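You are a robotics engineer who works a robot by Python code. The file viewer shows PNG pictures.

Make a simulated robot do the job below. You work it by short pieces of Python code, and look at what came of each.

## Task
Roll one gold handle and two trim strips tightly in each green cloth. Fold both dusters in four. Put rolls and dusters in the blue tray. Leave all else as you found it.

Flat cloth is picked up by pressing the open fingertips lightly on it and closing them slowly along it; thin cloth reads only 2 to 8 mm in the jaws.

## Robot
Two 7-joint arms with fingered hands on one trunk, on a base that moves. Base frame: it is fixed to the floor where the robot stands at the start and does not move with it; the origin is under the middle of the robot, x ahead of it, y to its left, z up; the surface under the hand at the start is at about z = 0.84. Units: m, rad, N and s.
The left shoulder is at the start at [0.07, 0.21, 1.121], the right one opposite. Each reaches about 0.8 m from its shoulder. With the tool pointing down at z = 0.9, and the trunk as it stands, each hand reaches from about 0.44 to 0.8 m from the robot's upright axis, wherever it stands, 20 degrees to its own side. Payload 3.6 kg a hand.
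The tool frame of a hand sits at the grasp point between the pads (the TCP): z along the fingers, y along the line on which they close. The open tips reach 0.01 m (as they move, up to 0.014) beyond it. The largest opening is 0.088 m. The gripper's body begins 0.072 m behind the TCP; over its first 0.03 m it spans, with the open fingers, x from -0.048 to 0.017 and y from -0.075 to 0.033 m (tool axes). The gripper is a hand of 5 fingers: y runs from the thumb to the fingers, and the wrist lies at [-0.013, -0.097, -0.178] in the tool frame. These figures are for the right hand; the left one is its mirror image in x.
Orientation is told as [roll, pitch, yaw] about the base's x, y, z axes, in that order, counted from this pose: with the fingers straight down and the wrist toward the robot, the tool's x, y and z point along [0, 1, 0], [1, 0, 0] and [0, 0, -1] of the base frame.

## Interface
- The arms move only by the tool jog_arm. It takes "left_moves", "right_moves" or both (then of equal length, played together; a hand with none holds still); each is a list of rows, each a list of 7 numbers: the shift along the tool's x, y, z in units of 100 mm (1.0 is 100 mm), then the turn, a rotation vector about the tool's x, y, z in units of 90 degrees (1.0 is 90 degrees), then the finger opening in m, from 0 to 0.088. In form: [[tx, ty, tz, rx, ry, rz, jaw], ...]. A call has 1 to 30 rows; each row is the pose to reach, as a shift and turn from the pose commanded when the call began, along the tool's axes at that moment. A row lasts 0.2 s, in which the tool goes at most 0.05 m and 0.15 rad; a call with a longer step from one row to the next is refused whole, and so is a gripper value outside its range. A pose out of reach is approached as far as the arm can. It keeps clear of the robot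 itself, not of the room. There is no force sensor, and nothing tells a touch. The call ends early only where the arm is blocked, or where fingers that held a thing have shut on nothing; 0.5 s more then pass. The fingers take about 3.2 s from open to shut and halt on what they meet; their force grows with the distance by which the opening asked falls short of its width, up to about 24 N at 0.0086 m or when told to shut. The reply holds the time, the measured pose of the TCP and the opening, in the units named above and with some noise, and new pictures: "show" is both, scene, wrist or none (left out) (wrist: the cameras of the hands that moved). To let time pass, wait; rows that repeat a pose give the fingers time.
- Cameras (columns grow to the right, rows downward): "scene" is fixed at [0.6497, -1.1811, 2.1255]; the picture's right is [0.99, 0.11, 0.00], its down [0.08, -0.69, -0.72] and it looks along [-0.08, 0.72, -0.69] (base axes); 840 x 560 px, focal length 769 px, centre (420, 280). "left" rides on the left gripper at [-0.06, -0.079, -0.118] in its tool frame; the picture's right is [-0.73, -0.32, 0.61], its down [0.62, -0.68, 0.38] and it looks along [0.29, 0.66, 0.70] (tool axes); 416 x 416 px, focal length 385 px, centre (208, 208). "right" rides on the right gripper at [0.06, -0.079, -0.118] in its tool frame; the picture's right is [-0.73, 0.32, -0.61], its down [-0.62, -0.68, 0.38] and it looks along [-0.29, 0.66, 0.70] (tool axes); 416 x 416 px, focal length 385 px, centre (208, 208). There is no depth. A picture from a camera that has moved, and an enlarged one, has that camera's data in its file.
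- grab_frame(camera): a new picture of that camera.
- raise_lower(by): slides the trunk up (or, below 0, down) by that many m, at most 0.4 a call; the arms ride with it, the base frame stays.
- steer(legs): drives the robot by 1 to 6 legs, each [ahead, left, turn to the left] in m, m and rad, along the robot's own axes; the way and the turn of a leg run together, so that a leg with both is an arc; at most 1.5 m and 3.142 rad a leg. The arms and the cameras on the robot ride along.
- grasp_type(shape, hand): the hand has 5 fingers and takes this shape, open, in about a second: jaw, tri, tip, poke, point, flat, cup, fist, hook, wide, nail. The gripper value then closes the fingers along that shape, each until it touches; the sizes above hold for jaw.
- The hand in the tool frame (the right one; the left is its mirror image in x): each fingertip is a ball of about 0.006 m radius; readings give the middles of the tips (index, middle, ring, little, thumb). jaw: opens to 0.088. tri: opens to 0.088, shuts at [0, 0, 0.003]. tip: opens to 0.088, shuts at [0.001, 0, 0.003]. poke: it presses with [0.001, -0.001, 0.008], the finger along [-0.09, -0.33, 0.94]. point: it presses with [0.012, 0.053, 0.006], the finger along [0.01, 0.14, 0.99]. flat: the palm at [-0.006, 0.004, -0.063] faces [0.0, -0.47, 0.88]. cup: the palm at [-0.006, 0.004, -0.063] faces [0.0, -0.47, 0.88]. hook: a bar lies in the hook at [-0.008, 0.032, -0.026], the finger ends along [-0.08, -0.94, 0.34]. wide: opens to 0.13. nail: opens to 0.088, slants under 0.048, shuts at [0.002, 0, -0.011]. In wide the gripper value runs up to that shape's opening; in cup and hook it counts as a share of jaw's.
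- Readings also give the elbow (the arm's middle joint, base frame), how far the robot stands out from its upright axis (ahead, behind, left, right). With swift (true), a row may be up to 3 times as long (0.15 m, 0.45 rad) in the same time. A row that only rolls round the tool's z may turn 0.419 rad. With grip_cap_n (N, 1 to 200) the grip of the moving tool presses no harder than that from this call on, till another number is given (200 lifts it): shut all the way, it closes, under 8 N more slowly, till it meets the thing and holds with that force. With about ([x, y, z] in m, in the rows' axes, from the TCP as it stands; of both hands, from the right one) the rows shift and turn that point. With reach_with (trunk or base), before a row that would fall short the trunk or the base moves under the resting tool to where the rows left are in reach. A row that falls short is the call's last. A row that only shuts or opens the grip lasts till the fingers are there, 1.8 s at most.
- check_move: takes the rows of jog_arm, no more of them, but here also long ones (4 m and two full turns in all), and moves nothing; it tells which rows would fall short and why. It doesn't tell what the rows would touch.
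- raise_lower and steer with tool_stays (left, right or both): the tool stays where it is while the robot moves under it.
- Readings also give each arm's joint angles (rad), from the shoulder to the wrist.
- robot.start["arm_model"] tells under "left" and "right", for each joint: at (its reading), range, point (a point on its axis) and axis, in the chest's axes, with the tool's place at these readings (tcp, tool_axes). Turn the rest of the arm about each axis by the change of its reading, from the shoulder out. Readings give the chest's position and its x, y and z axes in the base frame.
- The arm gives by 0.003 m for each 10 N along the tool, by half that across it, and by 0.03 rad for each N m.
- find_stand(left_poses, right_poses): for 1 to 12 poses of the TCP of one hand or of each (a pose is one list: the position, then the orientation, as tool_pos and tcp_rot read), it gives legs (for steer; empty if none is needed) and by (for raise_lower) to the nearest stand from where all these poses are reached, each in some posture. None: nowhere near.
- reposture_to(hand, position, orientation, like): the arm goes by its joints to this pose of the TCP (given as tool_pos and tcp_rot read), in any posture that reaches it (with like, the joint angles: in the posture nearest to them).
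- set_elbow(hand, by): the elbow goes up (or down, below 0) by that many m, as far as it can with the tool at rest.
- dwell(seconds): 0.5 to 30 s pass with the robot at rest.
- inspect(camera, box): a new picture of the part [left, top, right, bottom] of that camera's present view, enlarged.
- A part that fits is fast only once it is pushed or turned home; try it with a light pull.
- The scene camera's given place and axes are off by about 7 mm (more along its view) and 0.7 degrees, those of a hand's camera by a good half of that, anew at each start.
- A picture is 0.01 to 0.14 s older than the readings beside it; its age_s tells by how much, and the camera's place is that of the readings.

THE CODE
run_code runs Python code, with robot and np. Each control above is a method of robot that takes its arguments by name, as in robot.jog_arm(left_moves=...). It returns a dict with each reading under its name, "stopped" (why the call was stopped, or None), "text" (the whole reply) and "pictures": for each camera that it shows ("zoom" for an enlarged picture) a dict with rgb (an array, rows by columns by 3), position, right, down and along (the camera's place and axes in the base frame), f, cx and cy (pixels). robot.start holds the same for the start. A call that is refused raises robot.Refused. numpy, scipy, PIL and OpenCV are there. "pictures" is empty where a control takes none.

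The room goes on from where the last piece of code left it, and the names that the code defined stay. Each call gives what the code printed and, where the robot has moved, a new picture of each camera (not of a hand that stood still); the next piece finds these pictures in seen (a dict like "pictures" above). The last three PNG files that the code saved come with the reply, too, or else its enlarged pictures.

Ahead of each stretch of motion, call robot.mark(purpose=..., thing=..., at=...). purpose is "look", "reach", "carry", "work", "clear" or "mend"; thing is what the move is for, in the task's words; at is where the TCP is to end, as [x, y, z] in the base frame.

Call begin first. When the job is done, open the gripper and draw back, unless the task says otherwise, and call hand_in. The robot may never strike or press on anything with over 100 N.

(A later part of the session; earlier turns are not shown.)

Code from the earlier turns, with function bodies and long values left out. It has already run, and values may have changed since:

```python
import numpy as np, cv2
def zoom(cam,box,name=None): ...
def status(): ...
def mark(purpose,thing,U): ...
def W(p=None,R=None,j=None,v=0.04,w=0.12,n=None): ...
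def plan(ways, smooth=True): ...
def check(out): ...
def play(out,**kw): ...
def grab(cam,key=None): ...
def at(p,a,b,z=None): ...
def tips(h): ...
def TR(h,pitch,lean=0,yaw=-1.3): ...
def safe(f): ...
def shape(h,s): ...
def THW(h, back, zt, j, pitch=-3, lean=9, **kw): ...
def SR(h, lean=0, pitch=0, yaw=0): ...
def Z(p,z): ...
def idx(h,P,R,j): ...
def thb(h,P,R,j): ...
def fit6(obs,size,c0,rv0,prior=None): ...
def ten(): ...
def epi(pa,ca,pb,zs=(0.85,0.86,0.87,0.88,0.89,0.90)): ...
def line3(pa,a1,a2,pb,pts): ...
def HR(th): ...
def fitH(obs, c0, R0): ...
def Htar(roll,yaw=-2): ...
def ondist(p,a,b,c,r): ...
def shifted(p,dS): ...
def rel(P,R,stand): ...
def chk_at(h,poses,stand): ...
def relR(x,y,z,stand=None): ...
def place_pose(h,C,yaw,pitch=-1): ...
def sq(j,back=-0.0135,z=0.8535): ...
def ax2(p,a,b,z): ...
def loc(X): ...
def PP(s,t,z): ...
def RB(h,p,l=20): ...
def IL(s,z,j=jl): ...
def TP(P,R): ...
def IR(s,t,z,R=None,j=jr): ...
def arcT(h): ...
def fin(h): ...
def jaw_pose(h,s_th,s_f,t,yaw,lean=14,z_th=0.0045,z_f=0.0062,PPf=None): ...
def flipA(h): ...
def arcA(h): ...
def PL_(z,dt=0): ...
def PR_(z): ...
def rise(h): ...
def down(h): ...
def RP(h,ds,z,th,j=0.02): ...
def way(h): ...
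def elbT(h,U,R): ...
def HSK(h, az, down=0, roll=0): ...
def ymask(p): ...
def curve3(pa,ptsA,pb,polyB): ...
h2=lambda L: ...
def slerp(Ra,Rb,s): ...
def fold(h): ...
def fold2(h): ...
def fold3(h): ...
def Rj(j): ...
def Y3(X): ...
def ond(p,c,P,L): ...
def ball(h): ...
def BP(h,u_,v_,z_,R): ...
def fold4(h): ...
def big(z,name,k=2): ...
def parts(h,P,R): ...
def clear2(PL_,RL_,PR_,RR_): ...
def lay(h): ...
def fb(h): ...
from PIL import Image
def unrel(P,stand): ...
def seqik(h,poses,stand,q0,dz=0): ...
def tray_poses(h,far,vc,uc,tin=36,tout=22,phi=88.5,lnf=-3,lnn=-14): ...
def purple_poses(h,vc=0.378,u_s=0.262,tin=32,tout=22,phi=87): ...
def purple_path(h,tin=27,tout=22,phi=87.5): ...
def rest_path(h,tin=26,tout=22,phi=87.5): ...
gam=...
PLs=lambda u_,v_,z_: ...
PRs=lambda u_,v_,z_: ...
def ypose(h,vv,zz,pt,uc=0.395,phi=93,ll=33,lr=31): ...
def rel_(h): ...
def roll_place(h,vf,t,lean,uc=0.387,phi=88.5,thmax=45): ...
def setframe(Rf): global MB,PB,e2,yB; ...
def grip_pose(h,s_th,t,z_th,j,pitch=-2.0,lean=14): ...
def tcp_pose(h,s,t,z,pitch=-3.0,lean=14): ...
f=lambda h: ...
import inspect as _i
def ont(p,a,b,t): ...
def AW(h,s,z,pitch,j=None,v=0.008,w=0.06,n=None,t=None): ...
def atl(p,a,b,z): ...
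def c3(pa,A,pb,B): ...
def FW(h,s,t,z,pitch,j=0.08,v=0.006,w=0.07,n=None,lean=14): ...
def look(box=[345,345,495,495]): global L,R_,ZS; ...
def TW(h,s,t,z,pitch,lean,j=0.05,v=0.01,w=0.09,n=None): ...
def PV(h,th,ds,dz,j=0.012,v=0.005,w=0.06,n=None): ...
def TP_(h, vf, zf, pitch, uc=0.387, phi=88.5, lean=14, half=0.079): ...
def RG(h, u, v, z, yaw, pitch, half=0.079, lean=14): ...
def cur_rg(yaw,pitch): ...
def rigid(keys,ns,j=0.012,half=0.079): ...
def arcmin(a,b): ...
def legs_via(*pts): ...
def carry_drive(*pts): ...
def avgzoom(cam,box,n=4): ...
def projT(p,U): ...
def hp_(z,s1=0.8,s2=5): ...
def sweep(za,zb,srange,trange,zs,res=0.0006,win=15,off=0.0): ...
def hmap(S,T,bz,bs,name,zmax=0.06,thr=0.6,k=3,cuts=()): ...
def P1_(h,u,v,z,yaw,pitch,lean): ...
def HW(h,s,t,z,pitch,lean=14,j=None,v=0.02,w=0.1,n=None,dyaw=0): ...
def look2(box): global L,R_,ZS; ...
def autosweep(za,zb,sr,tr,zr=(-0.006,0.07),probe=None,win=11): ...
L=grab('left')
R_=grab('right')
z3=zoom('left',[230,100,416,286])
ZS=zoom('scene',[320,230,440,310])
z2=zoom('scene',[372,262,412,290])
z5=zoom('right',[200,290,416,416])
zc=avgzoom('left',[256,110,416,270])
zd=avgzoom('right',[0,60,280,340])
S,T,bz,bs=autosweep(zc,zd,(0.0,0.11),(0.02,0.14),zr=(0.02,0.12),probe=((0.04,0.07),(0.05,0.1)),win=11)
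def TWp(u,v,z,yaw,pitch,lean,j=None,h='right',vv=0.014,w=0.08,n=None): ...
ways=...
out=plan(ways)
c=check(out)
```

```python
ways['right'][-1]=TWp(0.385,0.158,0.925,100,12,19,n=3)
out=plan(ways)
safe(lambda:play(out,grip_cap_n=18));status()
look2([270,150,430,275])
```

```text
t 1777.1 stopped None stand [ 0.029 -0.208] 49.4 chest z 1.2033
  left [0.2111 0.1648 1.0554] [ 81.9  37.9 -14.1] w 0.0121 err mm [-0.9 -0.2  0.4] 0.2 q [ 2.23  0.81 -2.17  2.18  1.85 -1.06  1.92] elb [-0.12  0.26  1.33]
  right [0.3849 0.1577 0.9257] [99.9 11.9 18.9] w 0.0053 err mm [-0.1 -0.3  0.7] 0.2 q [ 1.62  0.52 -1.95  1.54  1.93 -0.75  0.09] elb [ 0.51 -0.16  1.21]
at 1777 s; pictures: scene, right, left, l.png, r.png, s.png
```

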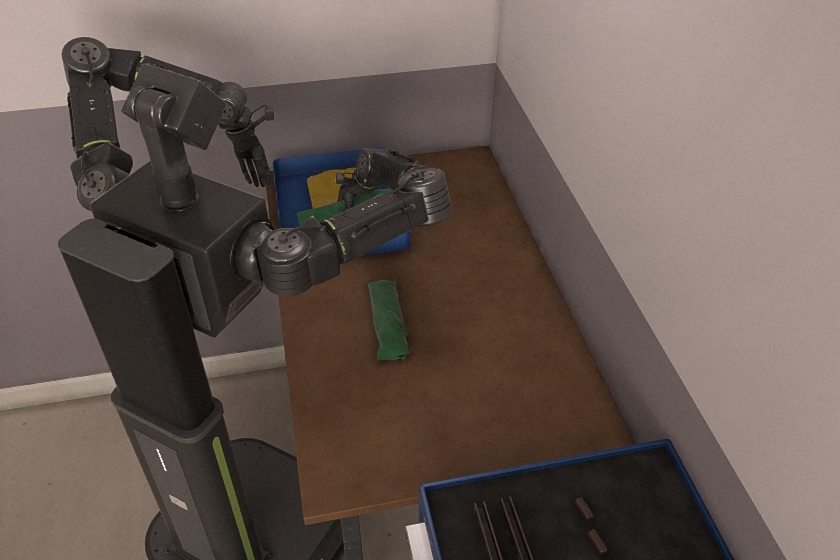

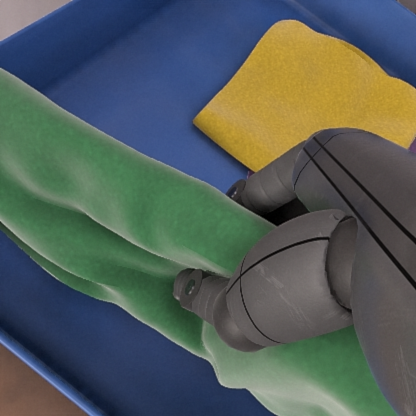

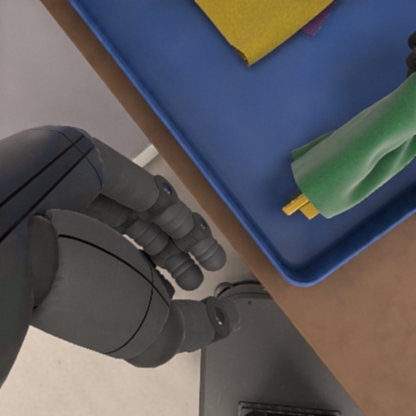

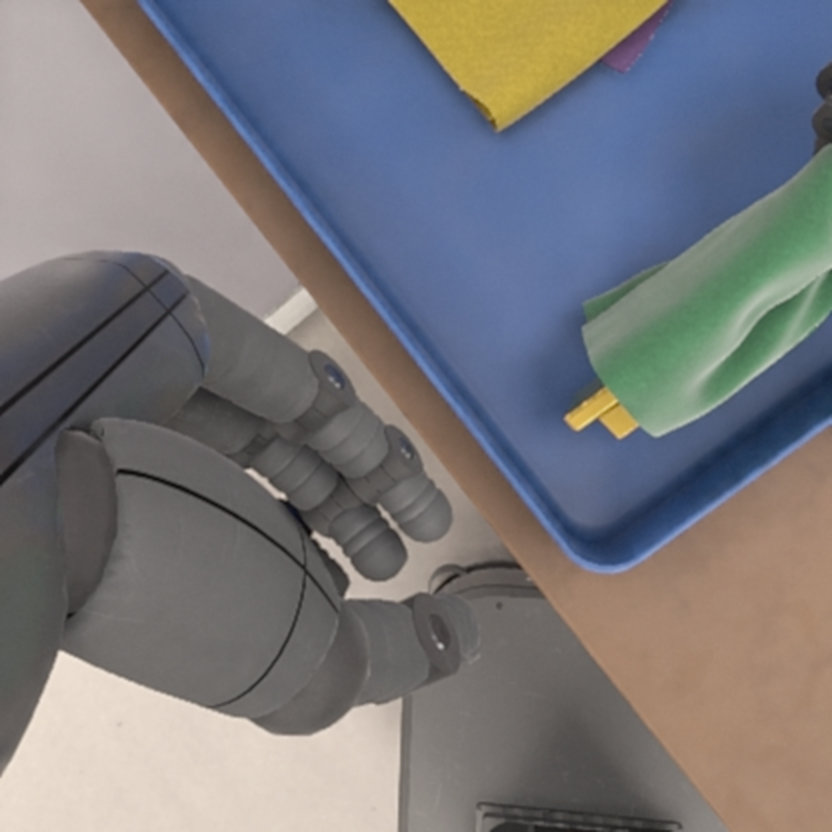

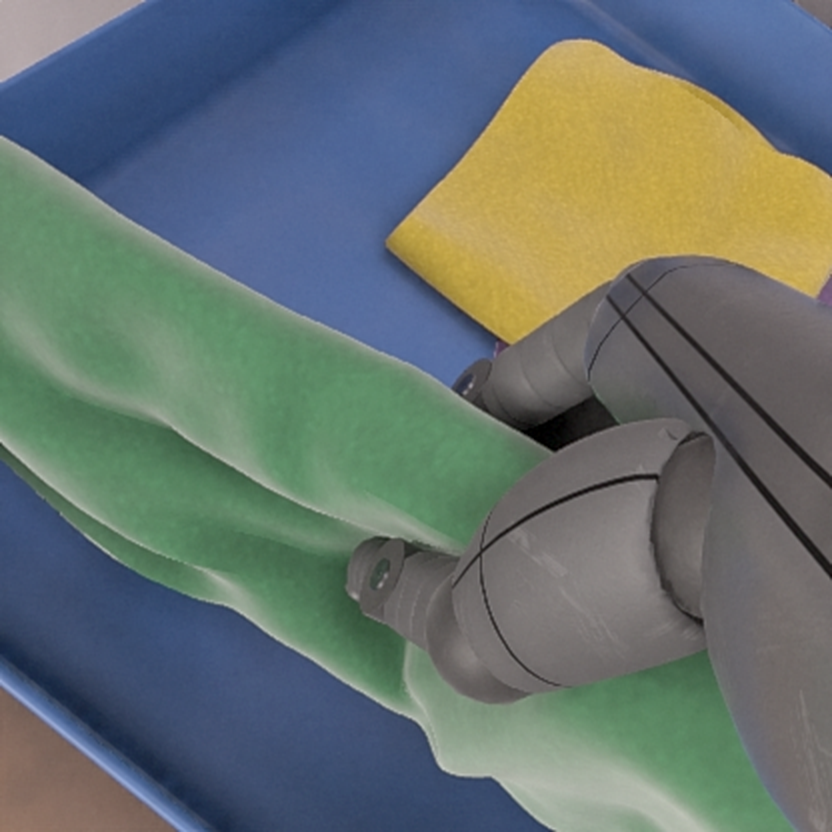

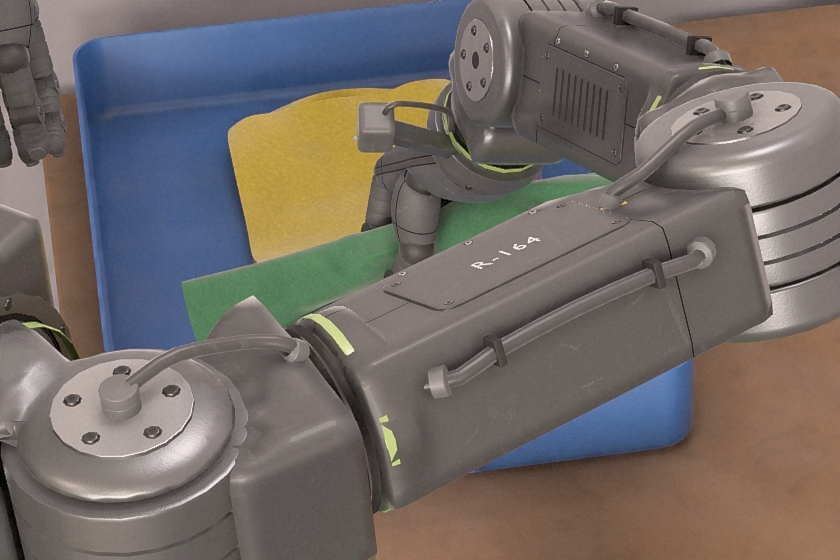

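```python
print('handle end',[at(L,285,212,z).round(3).tolist() for z in(0.88,0.895,0.91)])
print('cloth end',[at(L,*c,z).round(3).tolist() for c,z in(((328,218),0.89),((297,185),0.91),((292,165),0.90),((292,151),0.87))])
print('left rim',[at(L,*c,0.90).round(3).tolist() for c in((100,40),(200,170),(283,272))],'front rim',[at(L,*c,0.90).round(3).tolist() for c in((330,273),(410,210))])
print('left floor edge',[at(L,*c,0.845).round(3).tolist() for c in((150,88),(230,190),(283,255))],'front floor edge',[at(L,*c,0.845).round(3).tolist() for c in((320,258),(410,188))])
print('top ridge ends',[at(ZS,*c,z).round(3).tolist() for c in((182,282),(612,180)) for z in(0.92,0.94,0.96)])
print('yellow',[at(L,*c,0.86).round(3).tolist() for c in((249,65),(330,0))],at(L,313,36,0.848).round(3))
z3=zoom('left',[265,120,385,240]);gam(z3,'l.png',0.7,2);z3['cam']='left'
zc=avgzoom('left',[270,70,416,230])
```

```text
handle end [[0.26, 0.16, 0.88], [0.259, 0.161, 0.895], [0.259, 0.161, 0.91]]
cloth end [[0.283, 0.136, 0.89], [0.278, 0.171, 0.91], [0.286, 0.186, 0.9], [0.298, 0.196, 0.87]]
left rim [[0.231, 0.365, 0.9], [0.228, 0.228, 0.9], [0.229, 0.125, 0.9]] front rim [[0.256, 0.103, 0.9], [0.331, 0.105, 0.9]]
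left floor edge [[0.237, 0.33, 0.845], [0.235, 0.205, 0.845], [0.236, 0.128, 0.845]] front floor edge [[0.26, 0.106, 0.845], [0.359, 0.107, 0.845]]
top ridge ends [[0.272, 0.208, 0.92], [0.272, 0.183, 0.94], [0.271, 0.158, 0.96], [0.526, 0.248, 0.92], [0.521, 0.223, 0.94], [0.516, 0.197, 0.96]]
yellow [[0.318, 0.28, 0.86], [0.405, 0.278, 0.86]] [0.38  0.266 0.848]
at 1777 s; pictures: l.png
```

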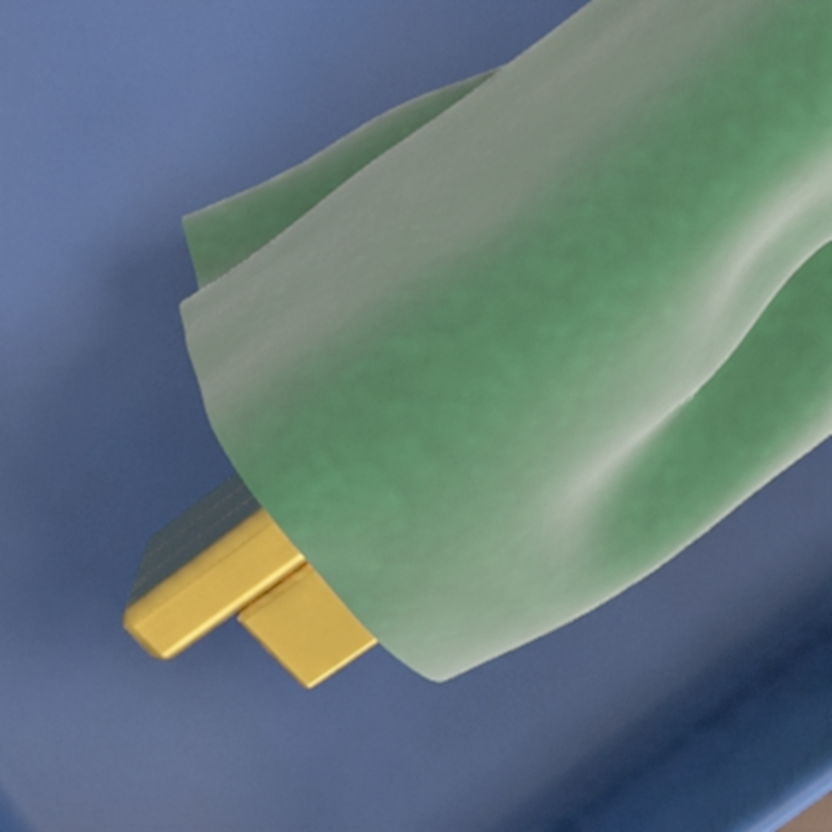

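```python
mark('mend','gold handle in roll A',[0.333,0.161,0.912])
ways={'right':[TWp(0.366,0.161,0.912,100,12,20,vv=0.007),TWp(0.333,0.161,0.912,100,12,20,vv=0.0035),TWp(0.375,0.161,0.913,100,12,20,vv=0.008)]}
out=plan(ways,smooth=False);c=check(out);print(c[:40],len(out['right']))
safe(lambda:play(out,grip_cap_n=18));status()
L=grab('left');R_=grab('right');gam(R_,'r.png',0.75,2)
z3=zoom('left',[230,70,416,300]);gam(z3,'l.png',0.7,2);z3['cam']='left'
print('left rim',[at(L,*c,0.90).round(3).tolist() for c in((100,40),(283,272))])
```

```text
every row is in reach
right fingertips a 20
t 1781.6 stopped None stand [ 0.029 -0.208] 49.4 chest z 1.2046
  left [0.2117 0.165  1.0548] [ 81.9  37.9 -14.1] w 0.0121 err mm [-0.3 -0.  -0.2] 0.2 q [ 2.22  0.81 -2.17  2.18  1.84 -1.06  1.92] elb [-0.12  0.26  1.33]
  right [0.3752 0.1601 0.9135] [100.   12.2  19.9] w 0.005 err mm [ 0.2 -0.9  0.5] 0.2 q [ 1.59  0.49 -1.95  1.52  1.92 -0.73  0.1 ] elb [ 0.51 -0.16  1.2 ]
left rim [[0.231, 0.364, 0.9], [0.23, 0.126, 0.9]]
at 1782 s; pictures: scene, right, r.png, l.png
```

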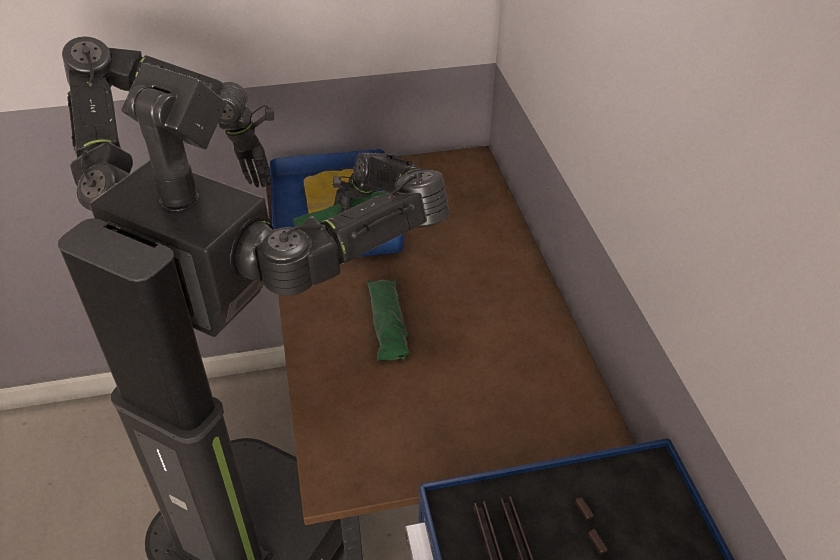

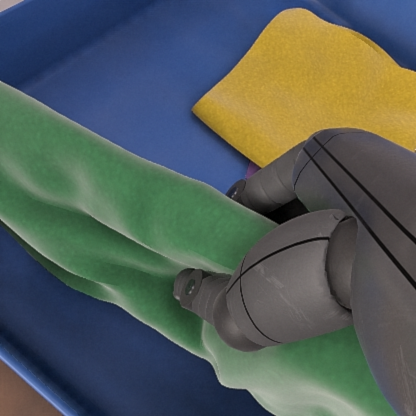

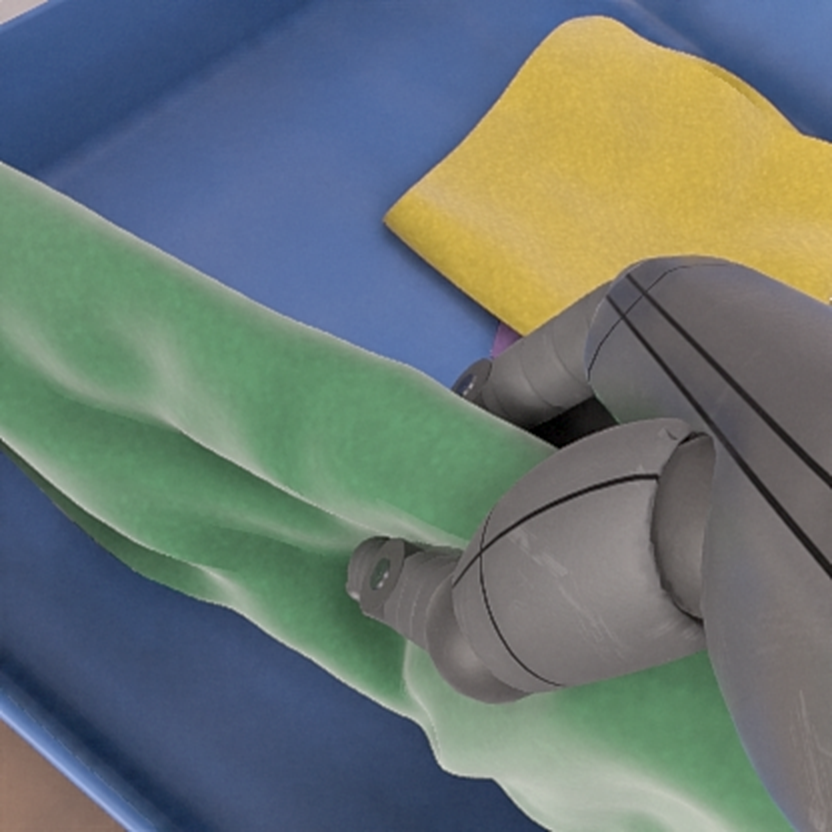

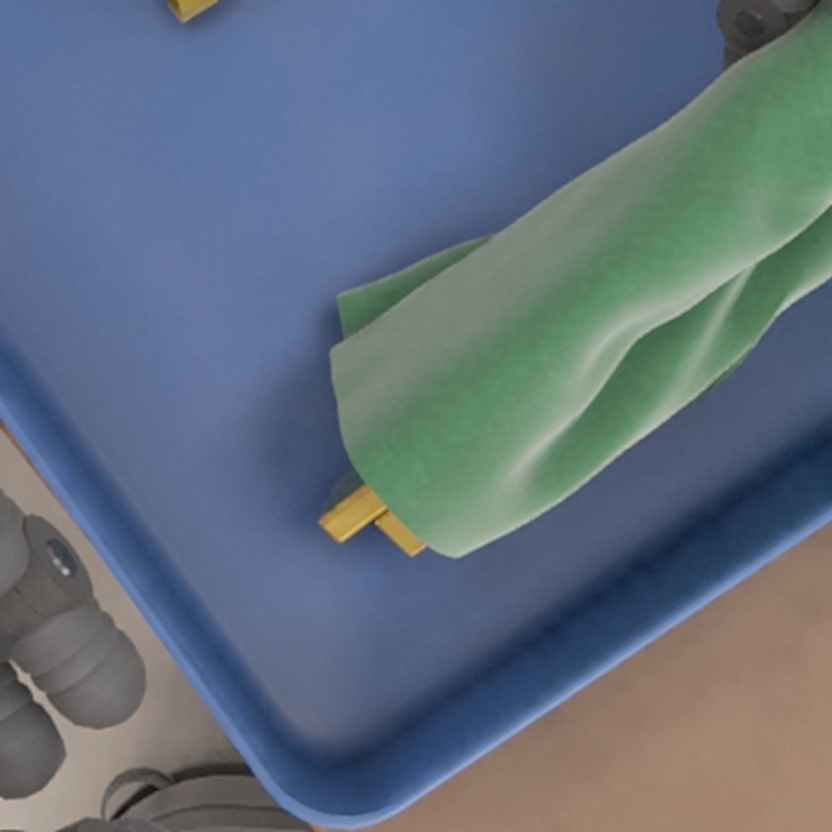

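```python
gam(L,'l.png',0.75,2)
ZS=zoom('scene',[260,135,430,270]);gam(ZS,'s.png',0.75);ZS['cam']='scene'
p0=robot.start['pictures']['scene'];im=Image.fromarray(p0['rgb']).crop((244,135,446,270)).resize((840,560),Image.LANCZOS);im.save('s0.png')
print(ZS['f'],ZS['cx'],ZS['cy'])
```

```text
3191.1 731.1 601.5
at 1782 s; pictures: l.png, s.png, s0.png
```

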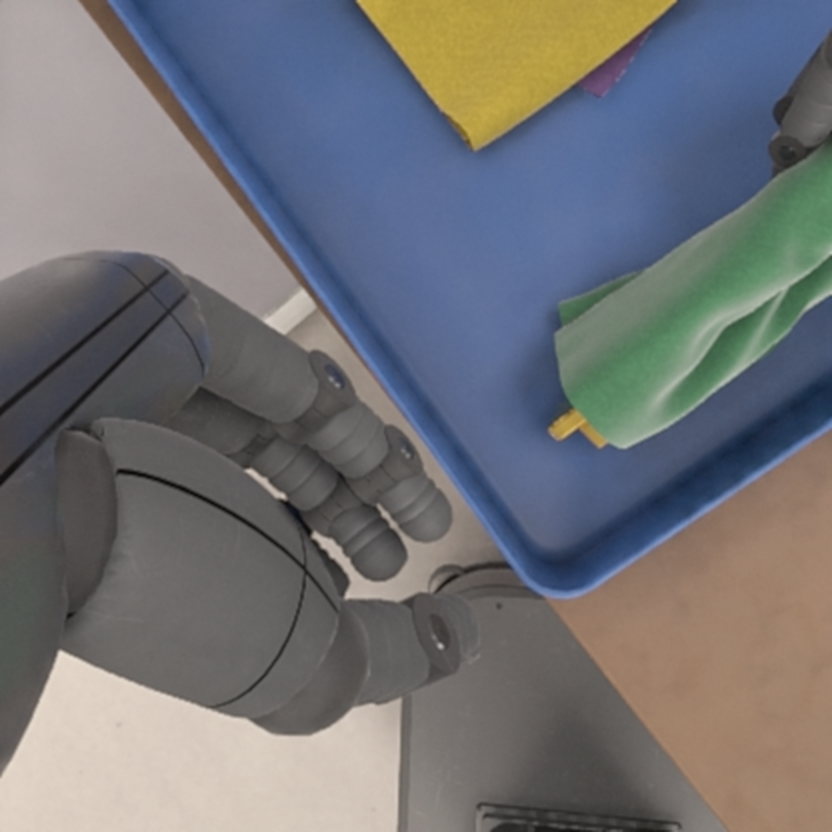

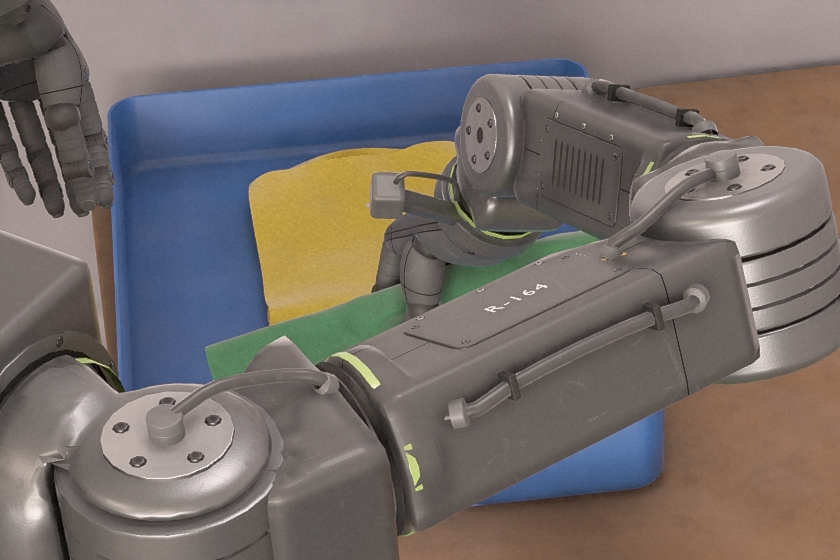

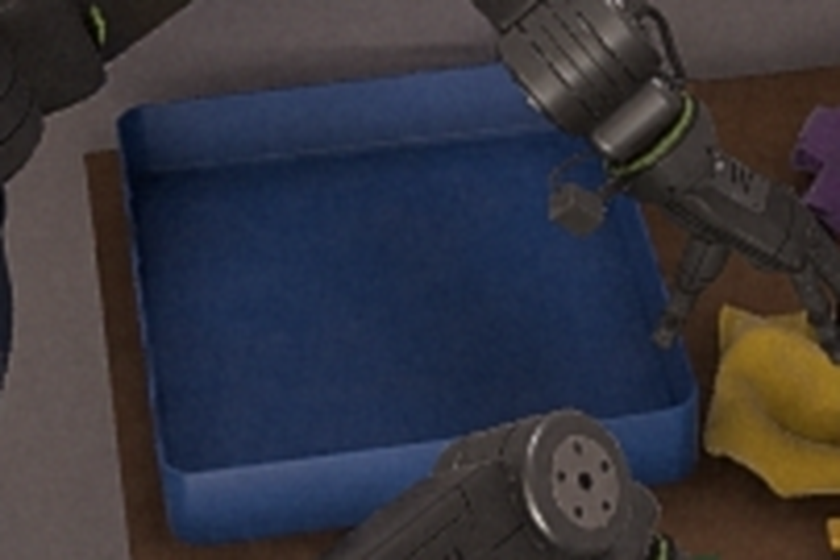

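```python
print('left rim outer',[at(L,*c,0.90).round(3).tolist() for c in((54,0),(150,133),(263,290))])
print('front rim outer',[at(L,*c,0.90).round(3).tolist() for c in((295,295),(415,216))])
print('yellow corner',at(L,238,75,0.86).round(3),'purple',at(L,301,48,0.848).round(3))
print('handle',at(L,277,216,0.885).round(3))
print('scene FR base',at(ZS,660,478,0.841).round(3),'BL rim',at(ZS,112,104,0.90).round(3),'BR rim',at(ZS,583,66,0.90).round(3))
print('start FR base',at(p0,244+695/4.16,135+472/4.15,0.841).round(3),'BL rim',at(p0,244+121/4.16,135+114/4.15,0.90).round(3))
```

```text
left rim outer [[0.222, 0.417, 0.9], [0.216, 0.278, 0.9], [0.209, 0.124, 0.9]]
front rim outer [[0.226, 0.106, 0.9], [0.332, 0.099, 0.9]]
yellow corner [0.306 0.279 0.86 ] purple [0.366 0.265 0.848]
handle [0.253 0.162 0.885]
scene FR base [0.521 0.1   0.841] BL rim [0.227 0.481 0.9  ] BR rim [0.542 0.457 0.9  ]
start FR base [0.542 0.101 0.841] BL rim [0.232 0.468 0.9  ]
at 1782 s; pictures: none, as the robot has not moved
```

```python
mark('carry','roll A',[0.37,0.205,0.88])
ways={'right':[TWp(0.370,0.150,0.910,98,16,19,vv=0.006),TWp(0.370,0.168,0.897,98,16,18,vv=0.005),TWp(0.371,0.190,0.888,98,12,16,vv=0.005),TWp(0.372,0.208,0.881,98,6,15,vv=0.005)]}
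out=plan(ways,smooth=True);c=check(out);print(c[:40],len(out['right']))
safe(lambda:play(out,grip_cap_n=18));status()
L=grab('left');R_=grab('right');gam(R_,'r.png',0.75,2)
z3=zoom('left',[216,20,416,260]);gam(z3,'l.png',0.7,2);z3['cam']='left'
ZS=zoom('scene',[280,170,410,260]);gam(ZS,'s.png',0.75);ZS['cam']='scene'
```

```text
every row is in reach
right fingertips a 17
t 1785.6 stopped None stand [ 0.029 -0.208] 49.4 chest z 1.2036
  left [0.2114 0.1651 1.0548] [ 81.9  37.9 -14.1] w 0.0121 err mm [-0.6  0.1 -0.2] 0.2 q [ 2.23  0.81 -2.17  2.18  1.85 -1.06  1.92] elb [-0.12  0.26  1.33]
  right [0.3715 0.2069 0.882 ] [97.9  6.  14.9] w 0.0047 err mm [-0.5 -1.1  1. ] 0.1 q [ 1.53  0.38 -1.98  1.4   1.81 -0.57  0.14] elb [ 0.49 -0.13  1.18]
at 1786 s; pictures: scene, right, r.png, l.png, s.png
```

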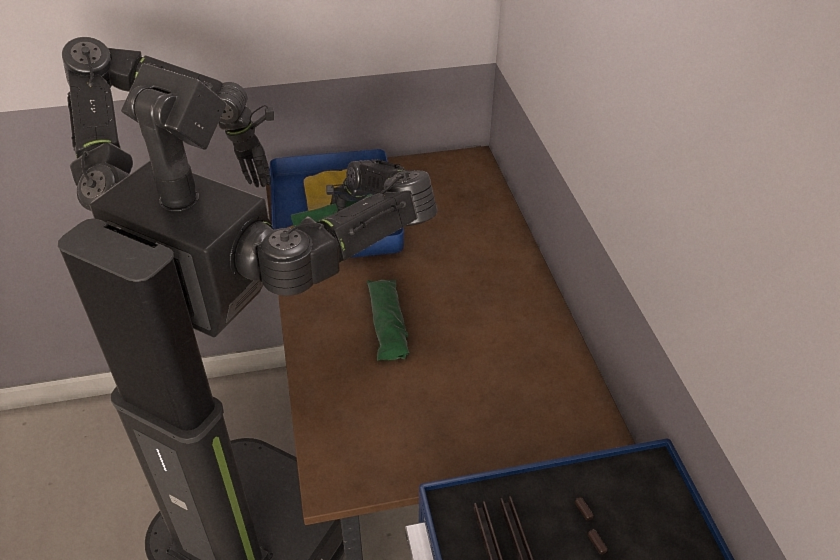

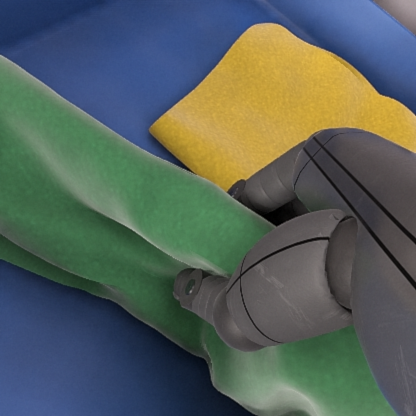

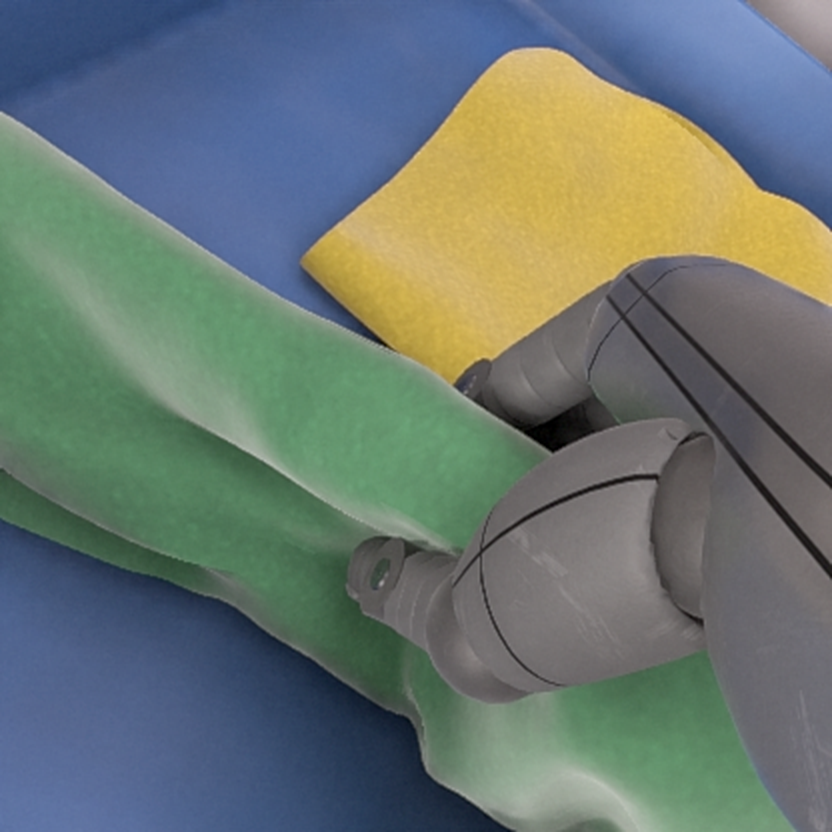

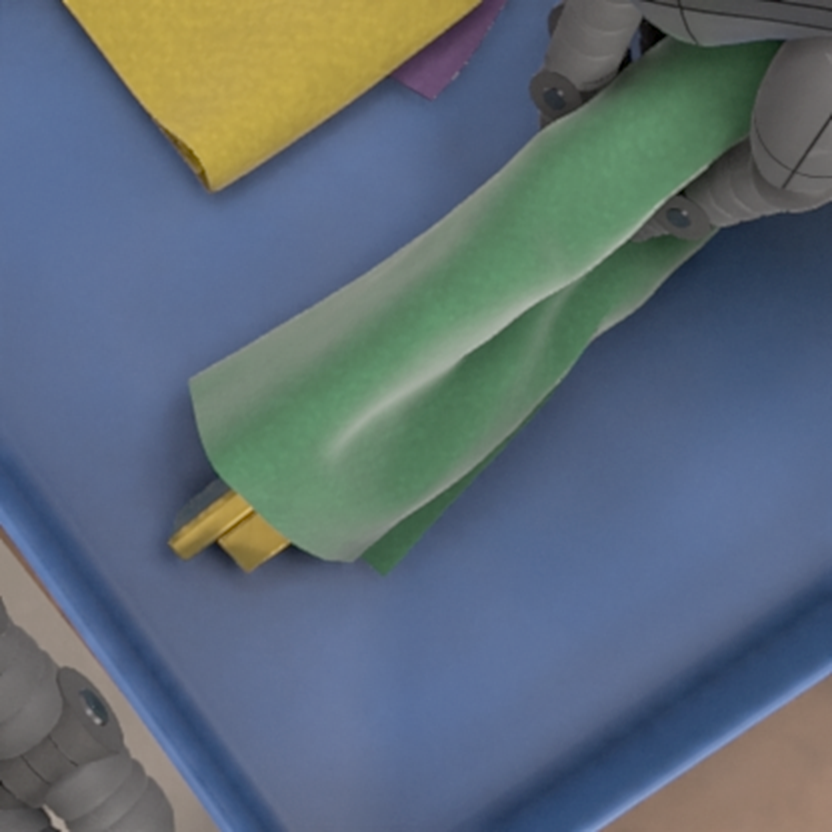

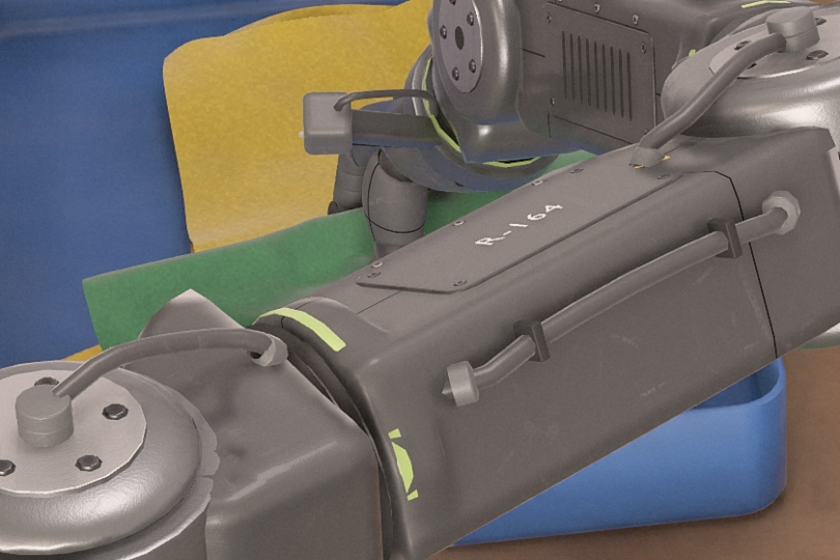

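```python
mark('clear','roll A',[0.40,0.17,0.97])
ways={'right':[TWp(0.372,0.196,0.878,97,0,15,vv=0.005),TWp(0.372,0.182,0.875,96,-4,15,vv=0.005),TWp(0.372,0.176,0.878,96,-4,15,j=0.05,n=8),TWp(0.374,0.176,0.92,94,0,15,j=0.058,vv=0.011),TWp(0.40,0.165,0.975,88,12,16,j=0.058,vv=0.02)]}
out=plan(ways,smooth=True);c=check(out);print(c[:40],len(out['right']))
safe(lambda:play(out));status()
L=grab('left');R_=grab('right');gam(R_,'r.png',0.75,2)
z3=zoom('left',[216,20,416,260]);gam(z3,'l.png',0.7,2);z3['cam']='left'
ZS=zoom('scene',[280,180,410,270]);gam(ZS,'s.png',0.75);ZS['cam']='scene'
```

```text
every row is in reach
right fingertips a 22
t 1792.2 stopped None stand [ 0.029 -0.208] 49.4 chest z 1.2033
  left [0.2114 0.1644 1.0551] [ 81.9  37.9 -14.1] w 0.0121 err mm [-0.6 -0.6  0.1] 0.2 q [ 2.23  0.81 -2.17  2.18  1.85 -1.06  1.92] elb [-0.12  0.26  1.33]
  right [0.3998 0.1639 0.9764] [88.  11.7 16.1] w 0.0561 err mm [-0.2 -1.1  1.4] 0.3 q [ 1.79  0.54 -2.02  1.63  1.84 -0.73  0.41] elb [ 0.51 -0.17  1.25]
at 1792 s; pictures: scene, right, r.png, l.png, s.png
```

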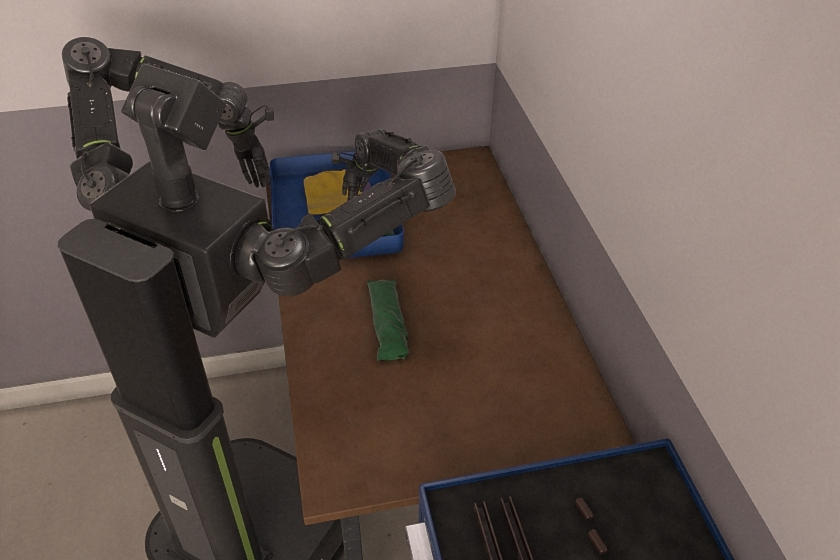

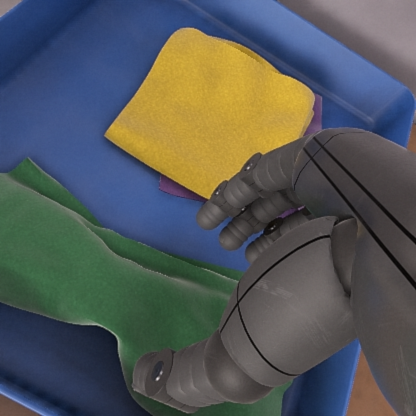

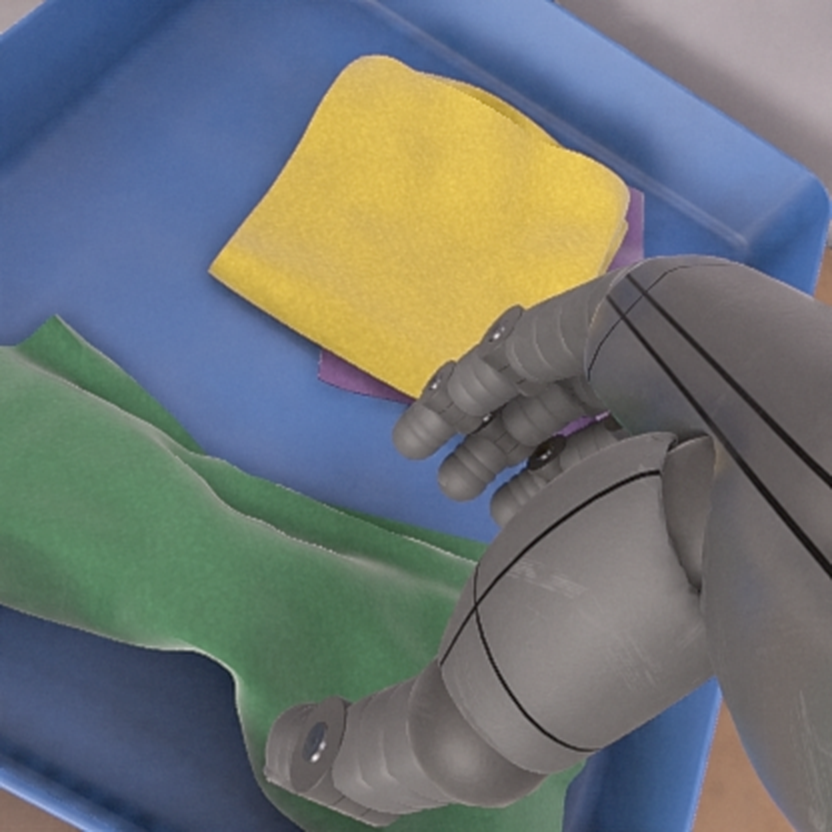

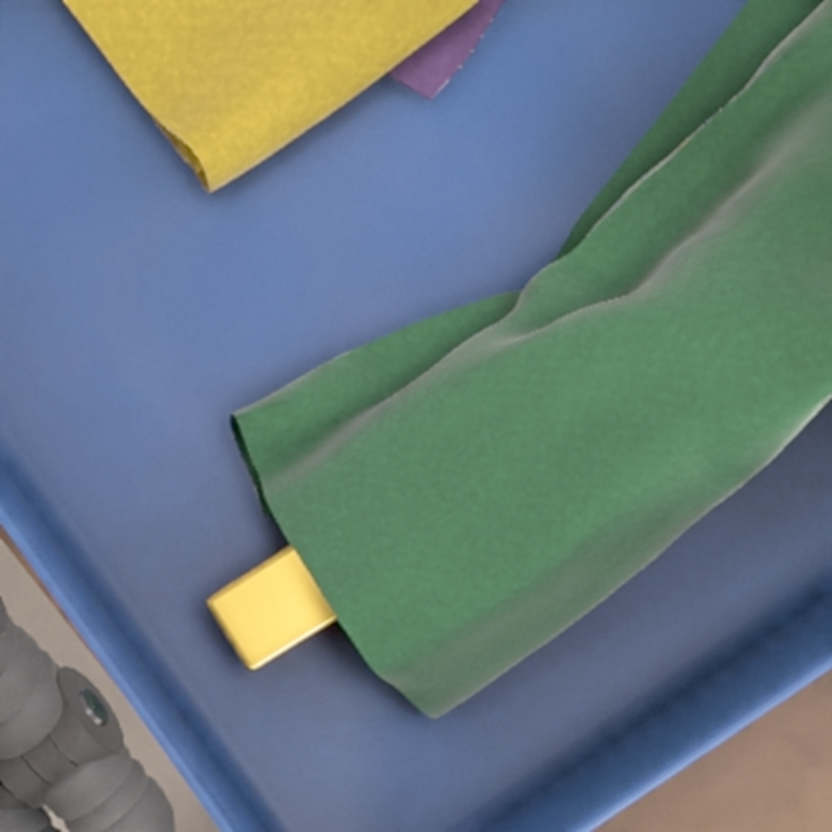

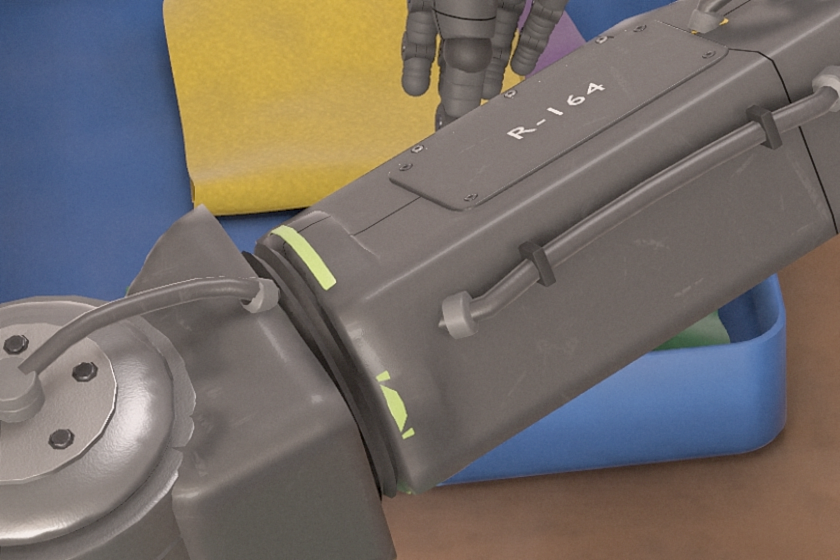

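```python
TRAYF={'PB':np.array([0.368,0.104,0.845]),'yB':86.7};setframe(TRAYF)
zc=avgzoom('left',[216,0,416,260]);zd=avgzoom('right',[0,130,280,416])
def autosweep(za,zb,sr,tr,zr=(-0.006,0.07),probe=None,win=11):
    ps,pt=probe or (sr,tr);best=(0,0)
    for off in np.arange(-0.006,0.0061,0.0006):
        bs=sweep(za,zb,ps,pt,np.arange(*zr,0.001),res=0.0008,win=11,off=off)[3];m=np.percentile(bs,60)
        if m>best[0]: best=(m,off)
    print('match',np.round(best,4));return sweep(za,zb,sr,tr,np.arange(*zr,0.0006),off=best[1],win=win)
S,T,bz,bs=autosweep(zc,zd,(0.0,0.15),(-0.03,0.14),probe=((0.04,0.08),(0.03,0.09)),win=11)
hmap(S,T,bz,bs,'h.png',cuts=(0.1,0.08,0.06,0.04,0.02,0.0),thr=0.6,zmax=0.05)
print('left end',[atl(z3,c/2,r/2,z).tolist() for c,r,z in((232,415,0.008),(268,490,0.025),(340,625,0.027),(435,716,0.01),(207,603,0.022),(252,669,0.022))])
```

```text
match [ 0.7272 -0.0018]
left end [[0.1227, 0.1017, 0.008], [0.0994, 0.1066, 0.025], [0.062, 0.1117, 0.027], [0.0291, 0.105, 0.01], [0.0856, 0.1351, 0.022], [0.0656, 0.1356, 0.022]]
at 1792 s; pictures: h.png
```

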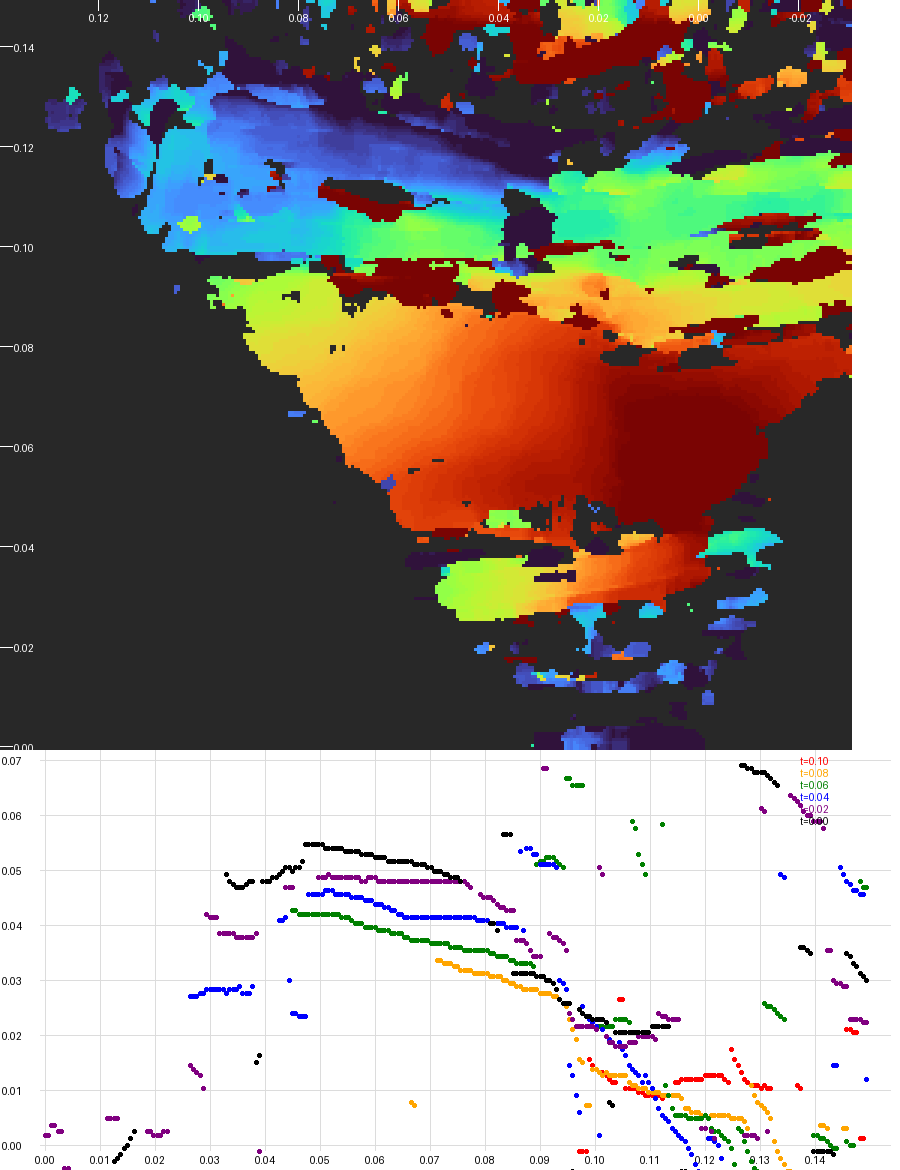

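```python
z5=zoom('right',[220,316,320,416]);gam(z5,'r.png',0.6,2);z5['cam']='right'
print('right end',[atl(R_,*c,z).tolist() for c in((292,383),(283,414)) for z in(0.005,0.02,0.035)])
z2=zoom('scene',[365,215,410,245]);gam(z2,'s2.png',0.6);z2['cam']='scene'
print('scene',[atl(ZS,*c,z).tolist() for c in((718,312),(730,342)) for z in(0.01,0.03,0.05)])
print('right rim',[atl(R_,*c,0.055).tolist() for c in((358,345),(345,414),(410,125))],'floor edge',[atl(R_,*c,0.0).tolist() for c in((312,370),(296,412),(372,124))])
print('left rim in',[atl(L,*c,0.055).tolist() for c in((62,0),(156,130),(268,283))],'front rim in',[atl(L,*c,0.055).tolist() for c in((295,290),(415,210))],[atl(R_,*c,0.055).tolist() for c in((0,381),(50,411))])
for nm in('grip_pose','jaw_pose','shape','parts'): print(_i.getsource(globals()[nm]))
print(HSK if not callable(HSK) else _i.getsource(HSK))
```

```text
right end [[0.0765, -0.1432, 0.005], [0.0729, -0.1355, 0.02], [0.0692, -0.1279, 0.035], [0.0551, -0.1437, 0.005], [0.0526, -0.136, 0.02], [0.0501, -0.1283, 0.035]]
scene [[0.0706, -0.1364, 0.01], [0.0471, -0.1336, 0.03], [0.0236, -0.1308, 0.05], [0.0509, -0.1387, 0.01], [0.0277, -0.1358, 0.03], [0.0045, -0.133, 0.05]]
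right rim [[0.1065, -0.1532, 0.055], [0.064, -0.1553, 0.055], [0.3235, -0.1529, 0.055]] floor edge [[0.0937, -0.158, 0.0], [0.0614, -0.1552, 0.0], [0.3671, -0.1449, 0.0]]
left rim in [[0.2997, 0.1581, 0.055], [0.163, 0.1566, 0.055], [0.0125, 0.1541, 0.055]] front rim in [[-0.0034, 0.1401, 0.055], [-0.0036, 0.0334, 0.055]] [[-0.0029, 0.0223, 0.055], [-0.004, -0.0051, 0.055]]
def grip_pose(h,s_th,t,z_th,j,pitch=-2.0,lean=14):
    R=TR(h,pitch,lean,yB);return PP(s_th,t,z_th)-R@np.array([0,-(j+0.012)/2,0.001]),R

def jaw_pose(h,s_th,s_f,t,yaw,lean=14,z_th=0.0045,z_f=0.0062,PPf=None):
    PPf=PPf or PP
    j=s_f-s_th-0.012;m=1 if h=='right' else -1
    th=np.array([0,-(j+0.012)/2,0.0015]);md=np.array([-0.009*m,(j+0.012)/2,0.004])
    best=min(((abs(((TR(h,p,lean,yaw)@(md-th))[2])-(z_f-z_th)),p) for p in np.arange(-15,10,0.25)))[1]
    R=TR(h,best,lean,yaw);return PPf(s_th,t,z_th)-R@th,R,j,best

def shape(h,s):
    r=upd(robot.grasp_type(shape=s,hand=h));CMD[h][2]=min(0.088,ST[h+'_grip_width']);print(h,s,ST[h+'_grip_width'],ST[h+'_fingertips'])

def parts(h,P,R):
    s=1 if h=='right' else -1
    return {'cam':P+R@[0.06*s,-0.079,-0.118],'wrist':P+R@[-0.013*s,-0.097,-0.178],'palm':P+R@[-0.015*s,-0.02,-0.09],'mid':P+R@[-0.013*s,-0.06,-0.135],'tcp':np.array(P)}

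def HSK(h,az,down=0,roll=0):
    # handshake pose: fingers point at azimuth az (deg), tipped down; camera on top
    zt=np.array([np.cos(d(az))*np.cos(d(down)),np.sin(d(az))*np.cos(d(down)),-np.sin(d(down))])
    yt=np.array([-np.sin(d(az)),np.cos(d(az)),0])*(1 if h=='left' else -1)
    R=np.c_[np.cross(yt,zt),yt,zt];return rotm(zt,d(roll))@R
at 1792 s; pictures: r.png, s2.png
```

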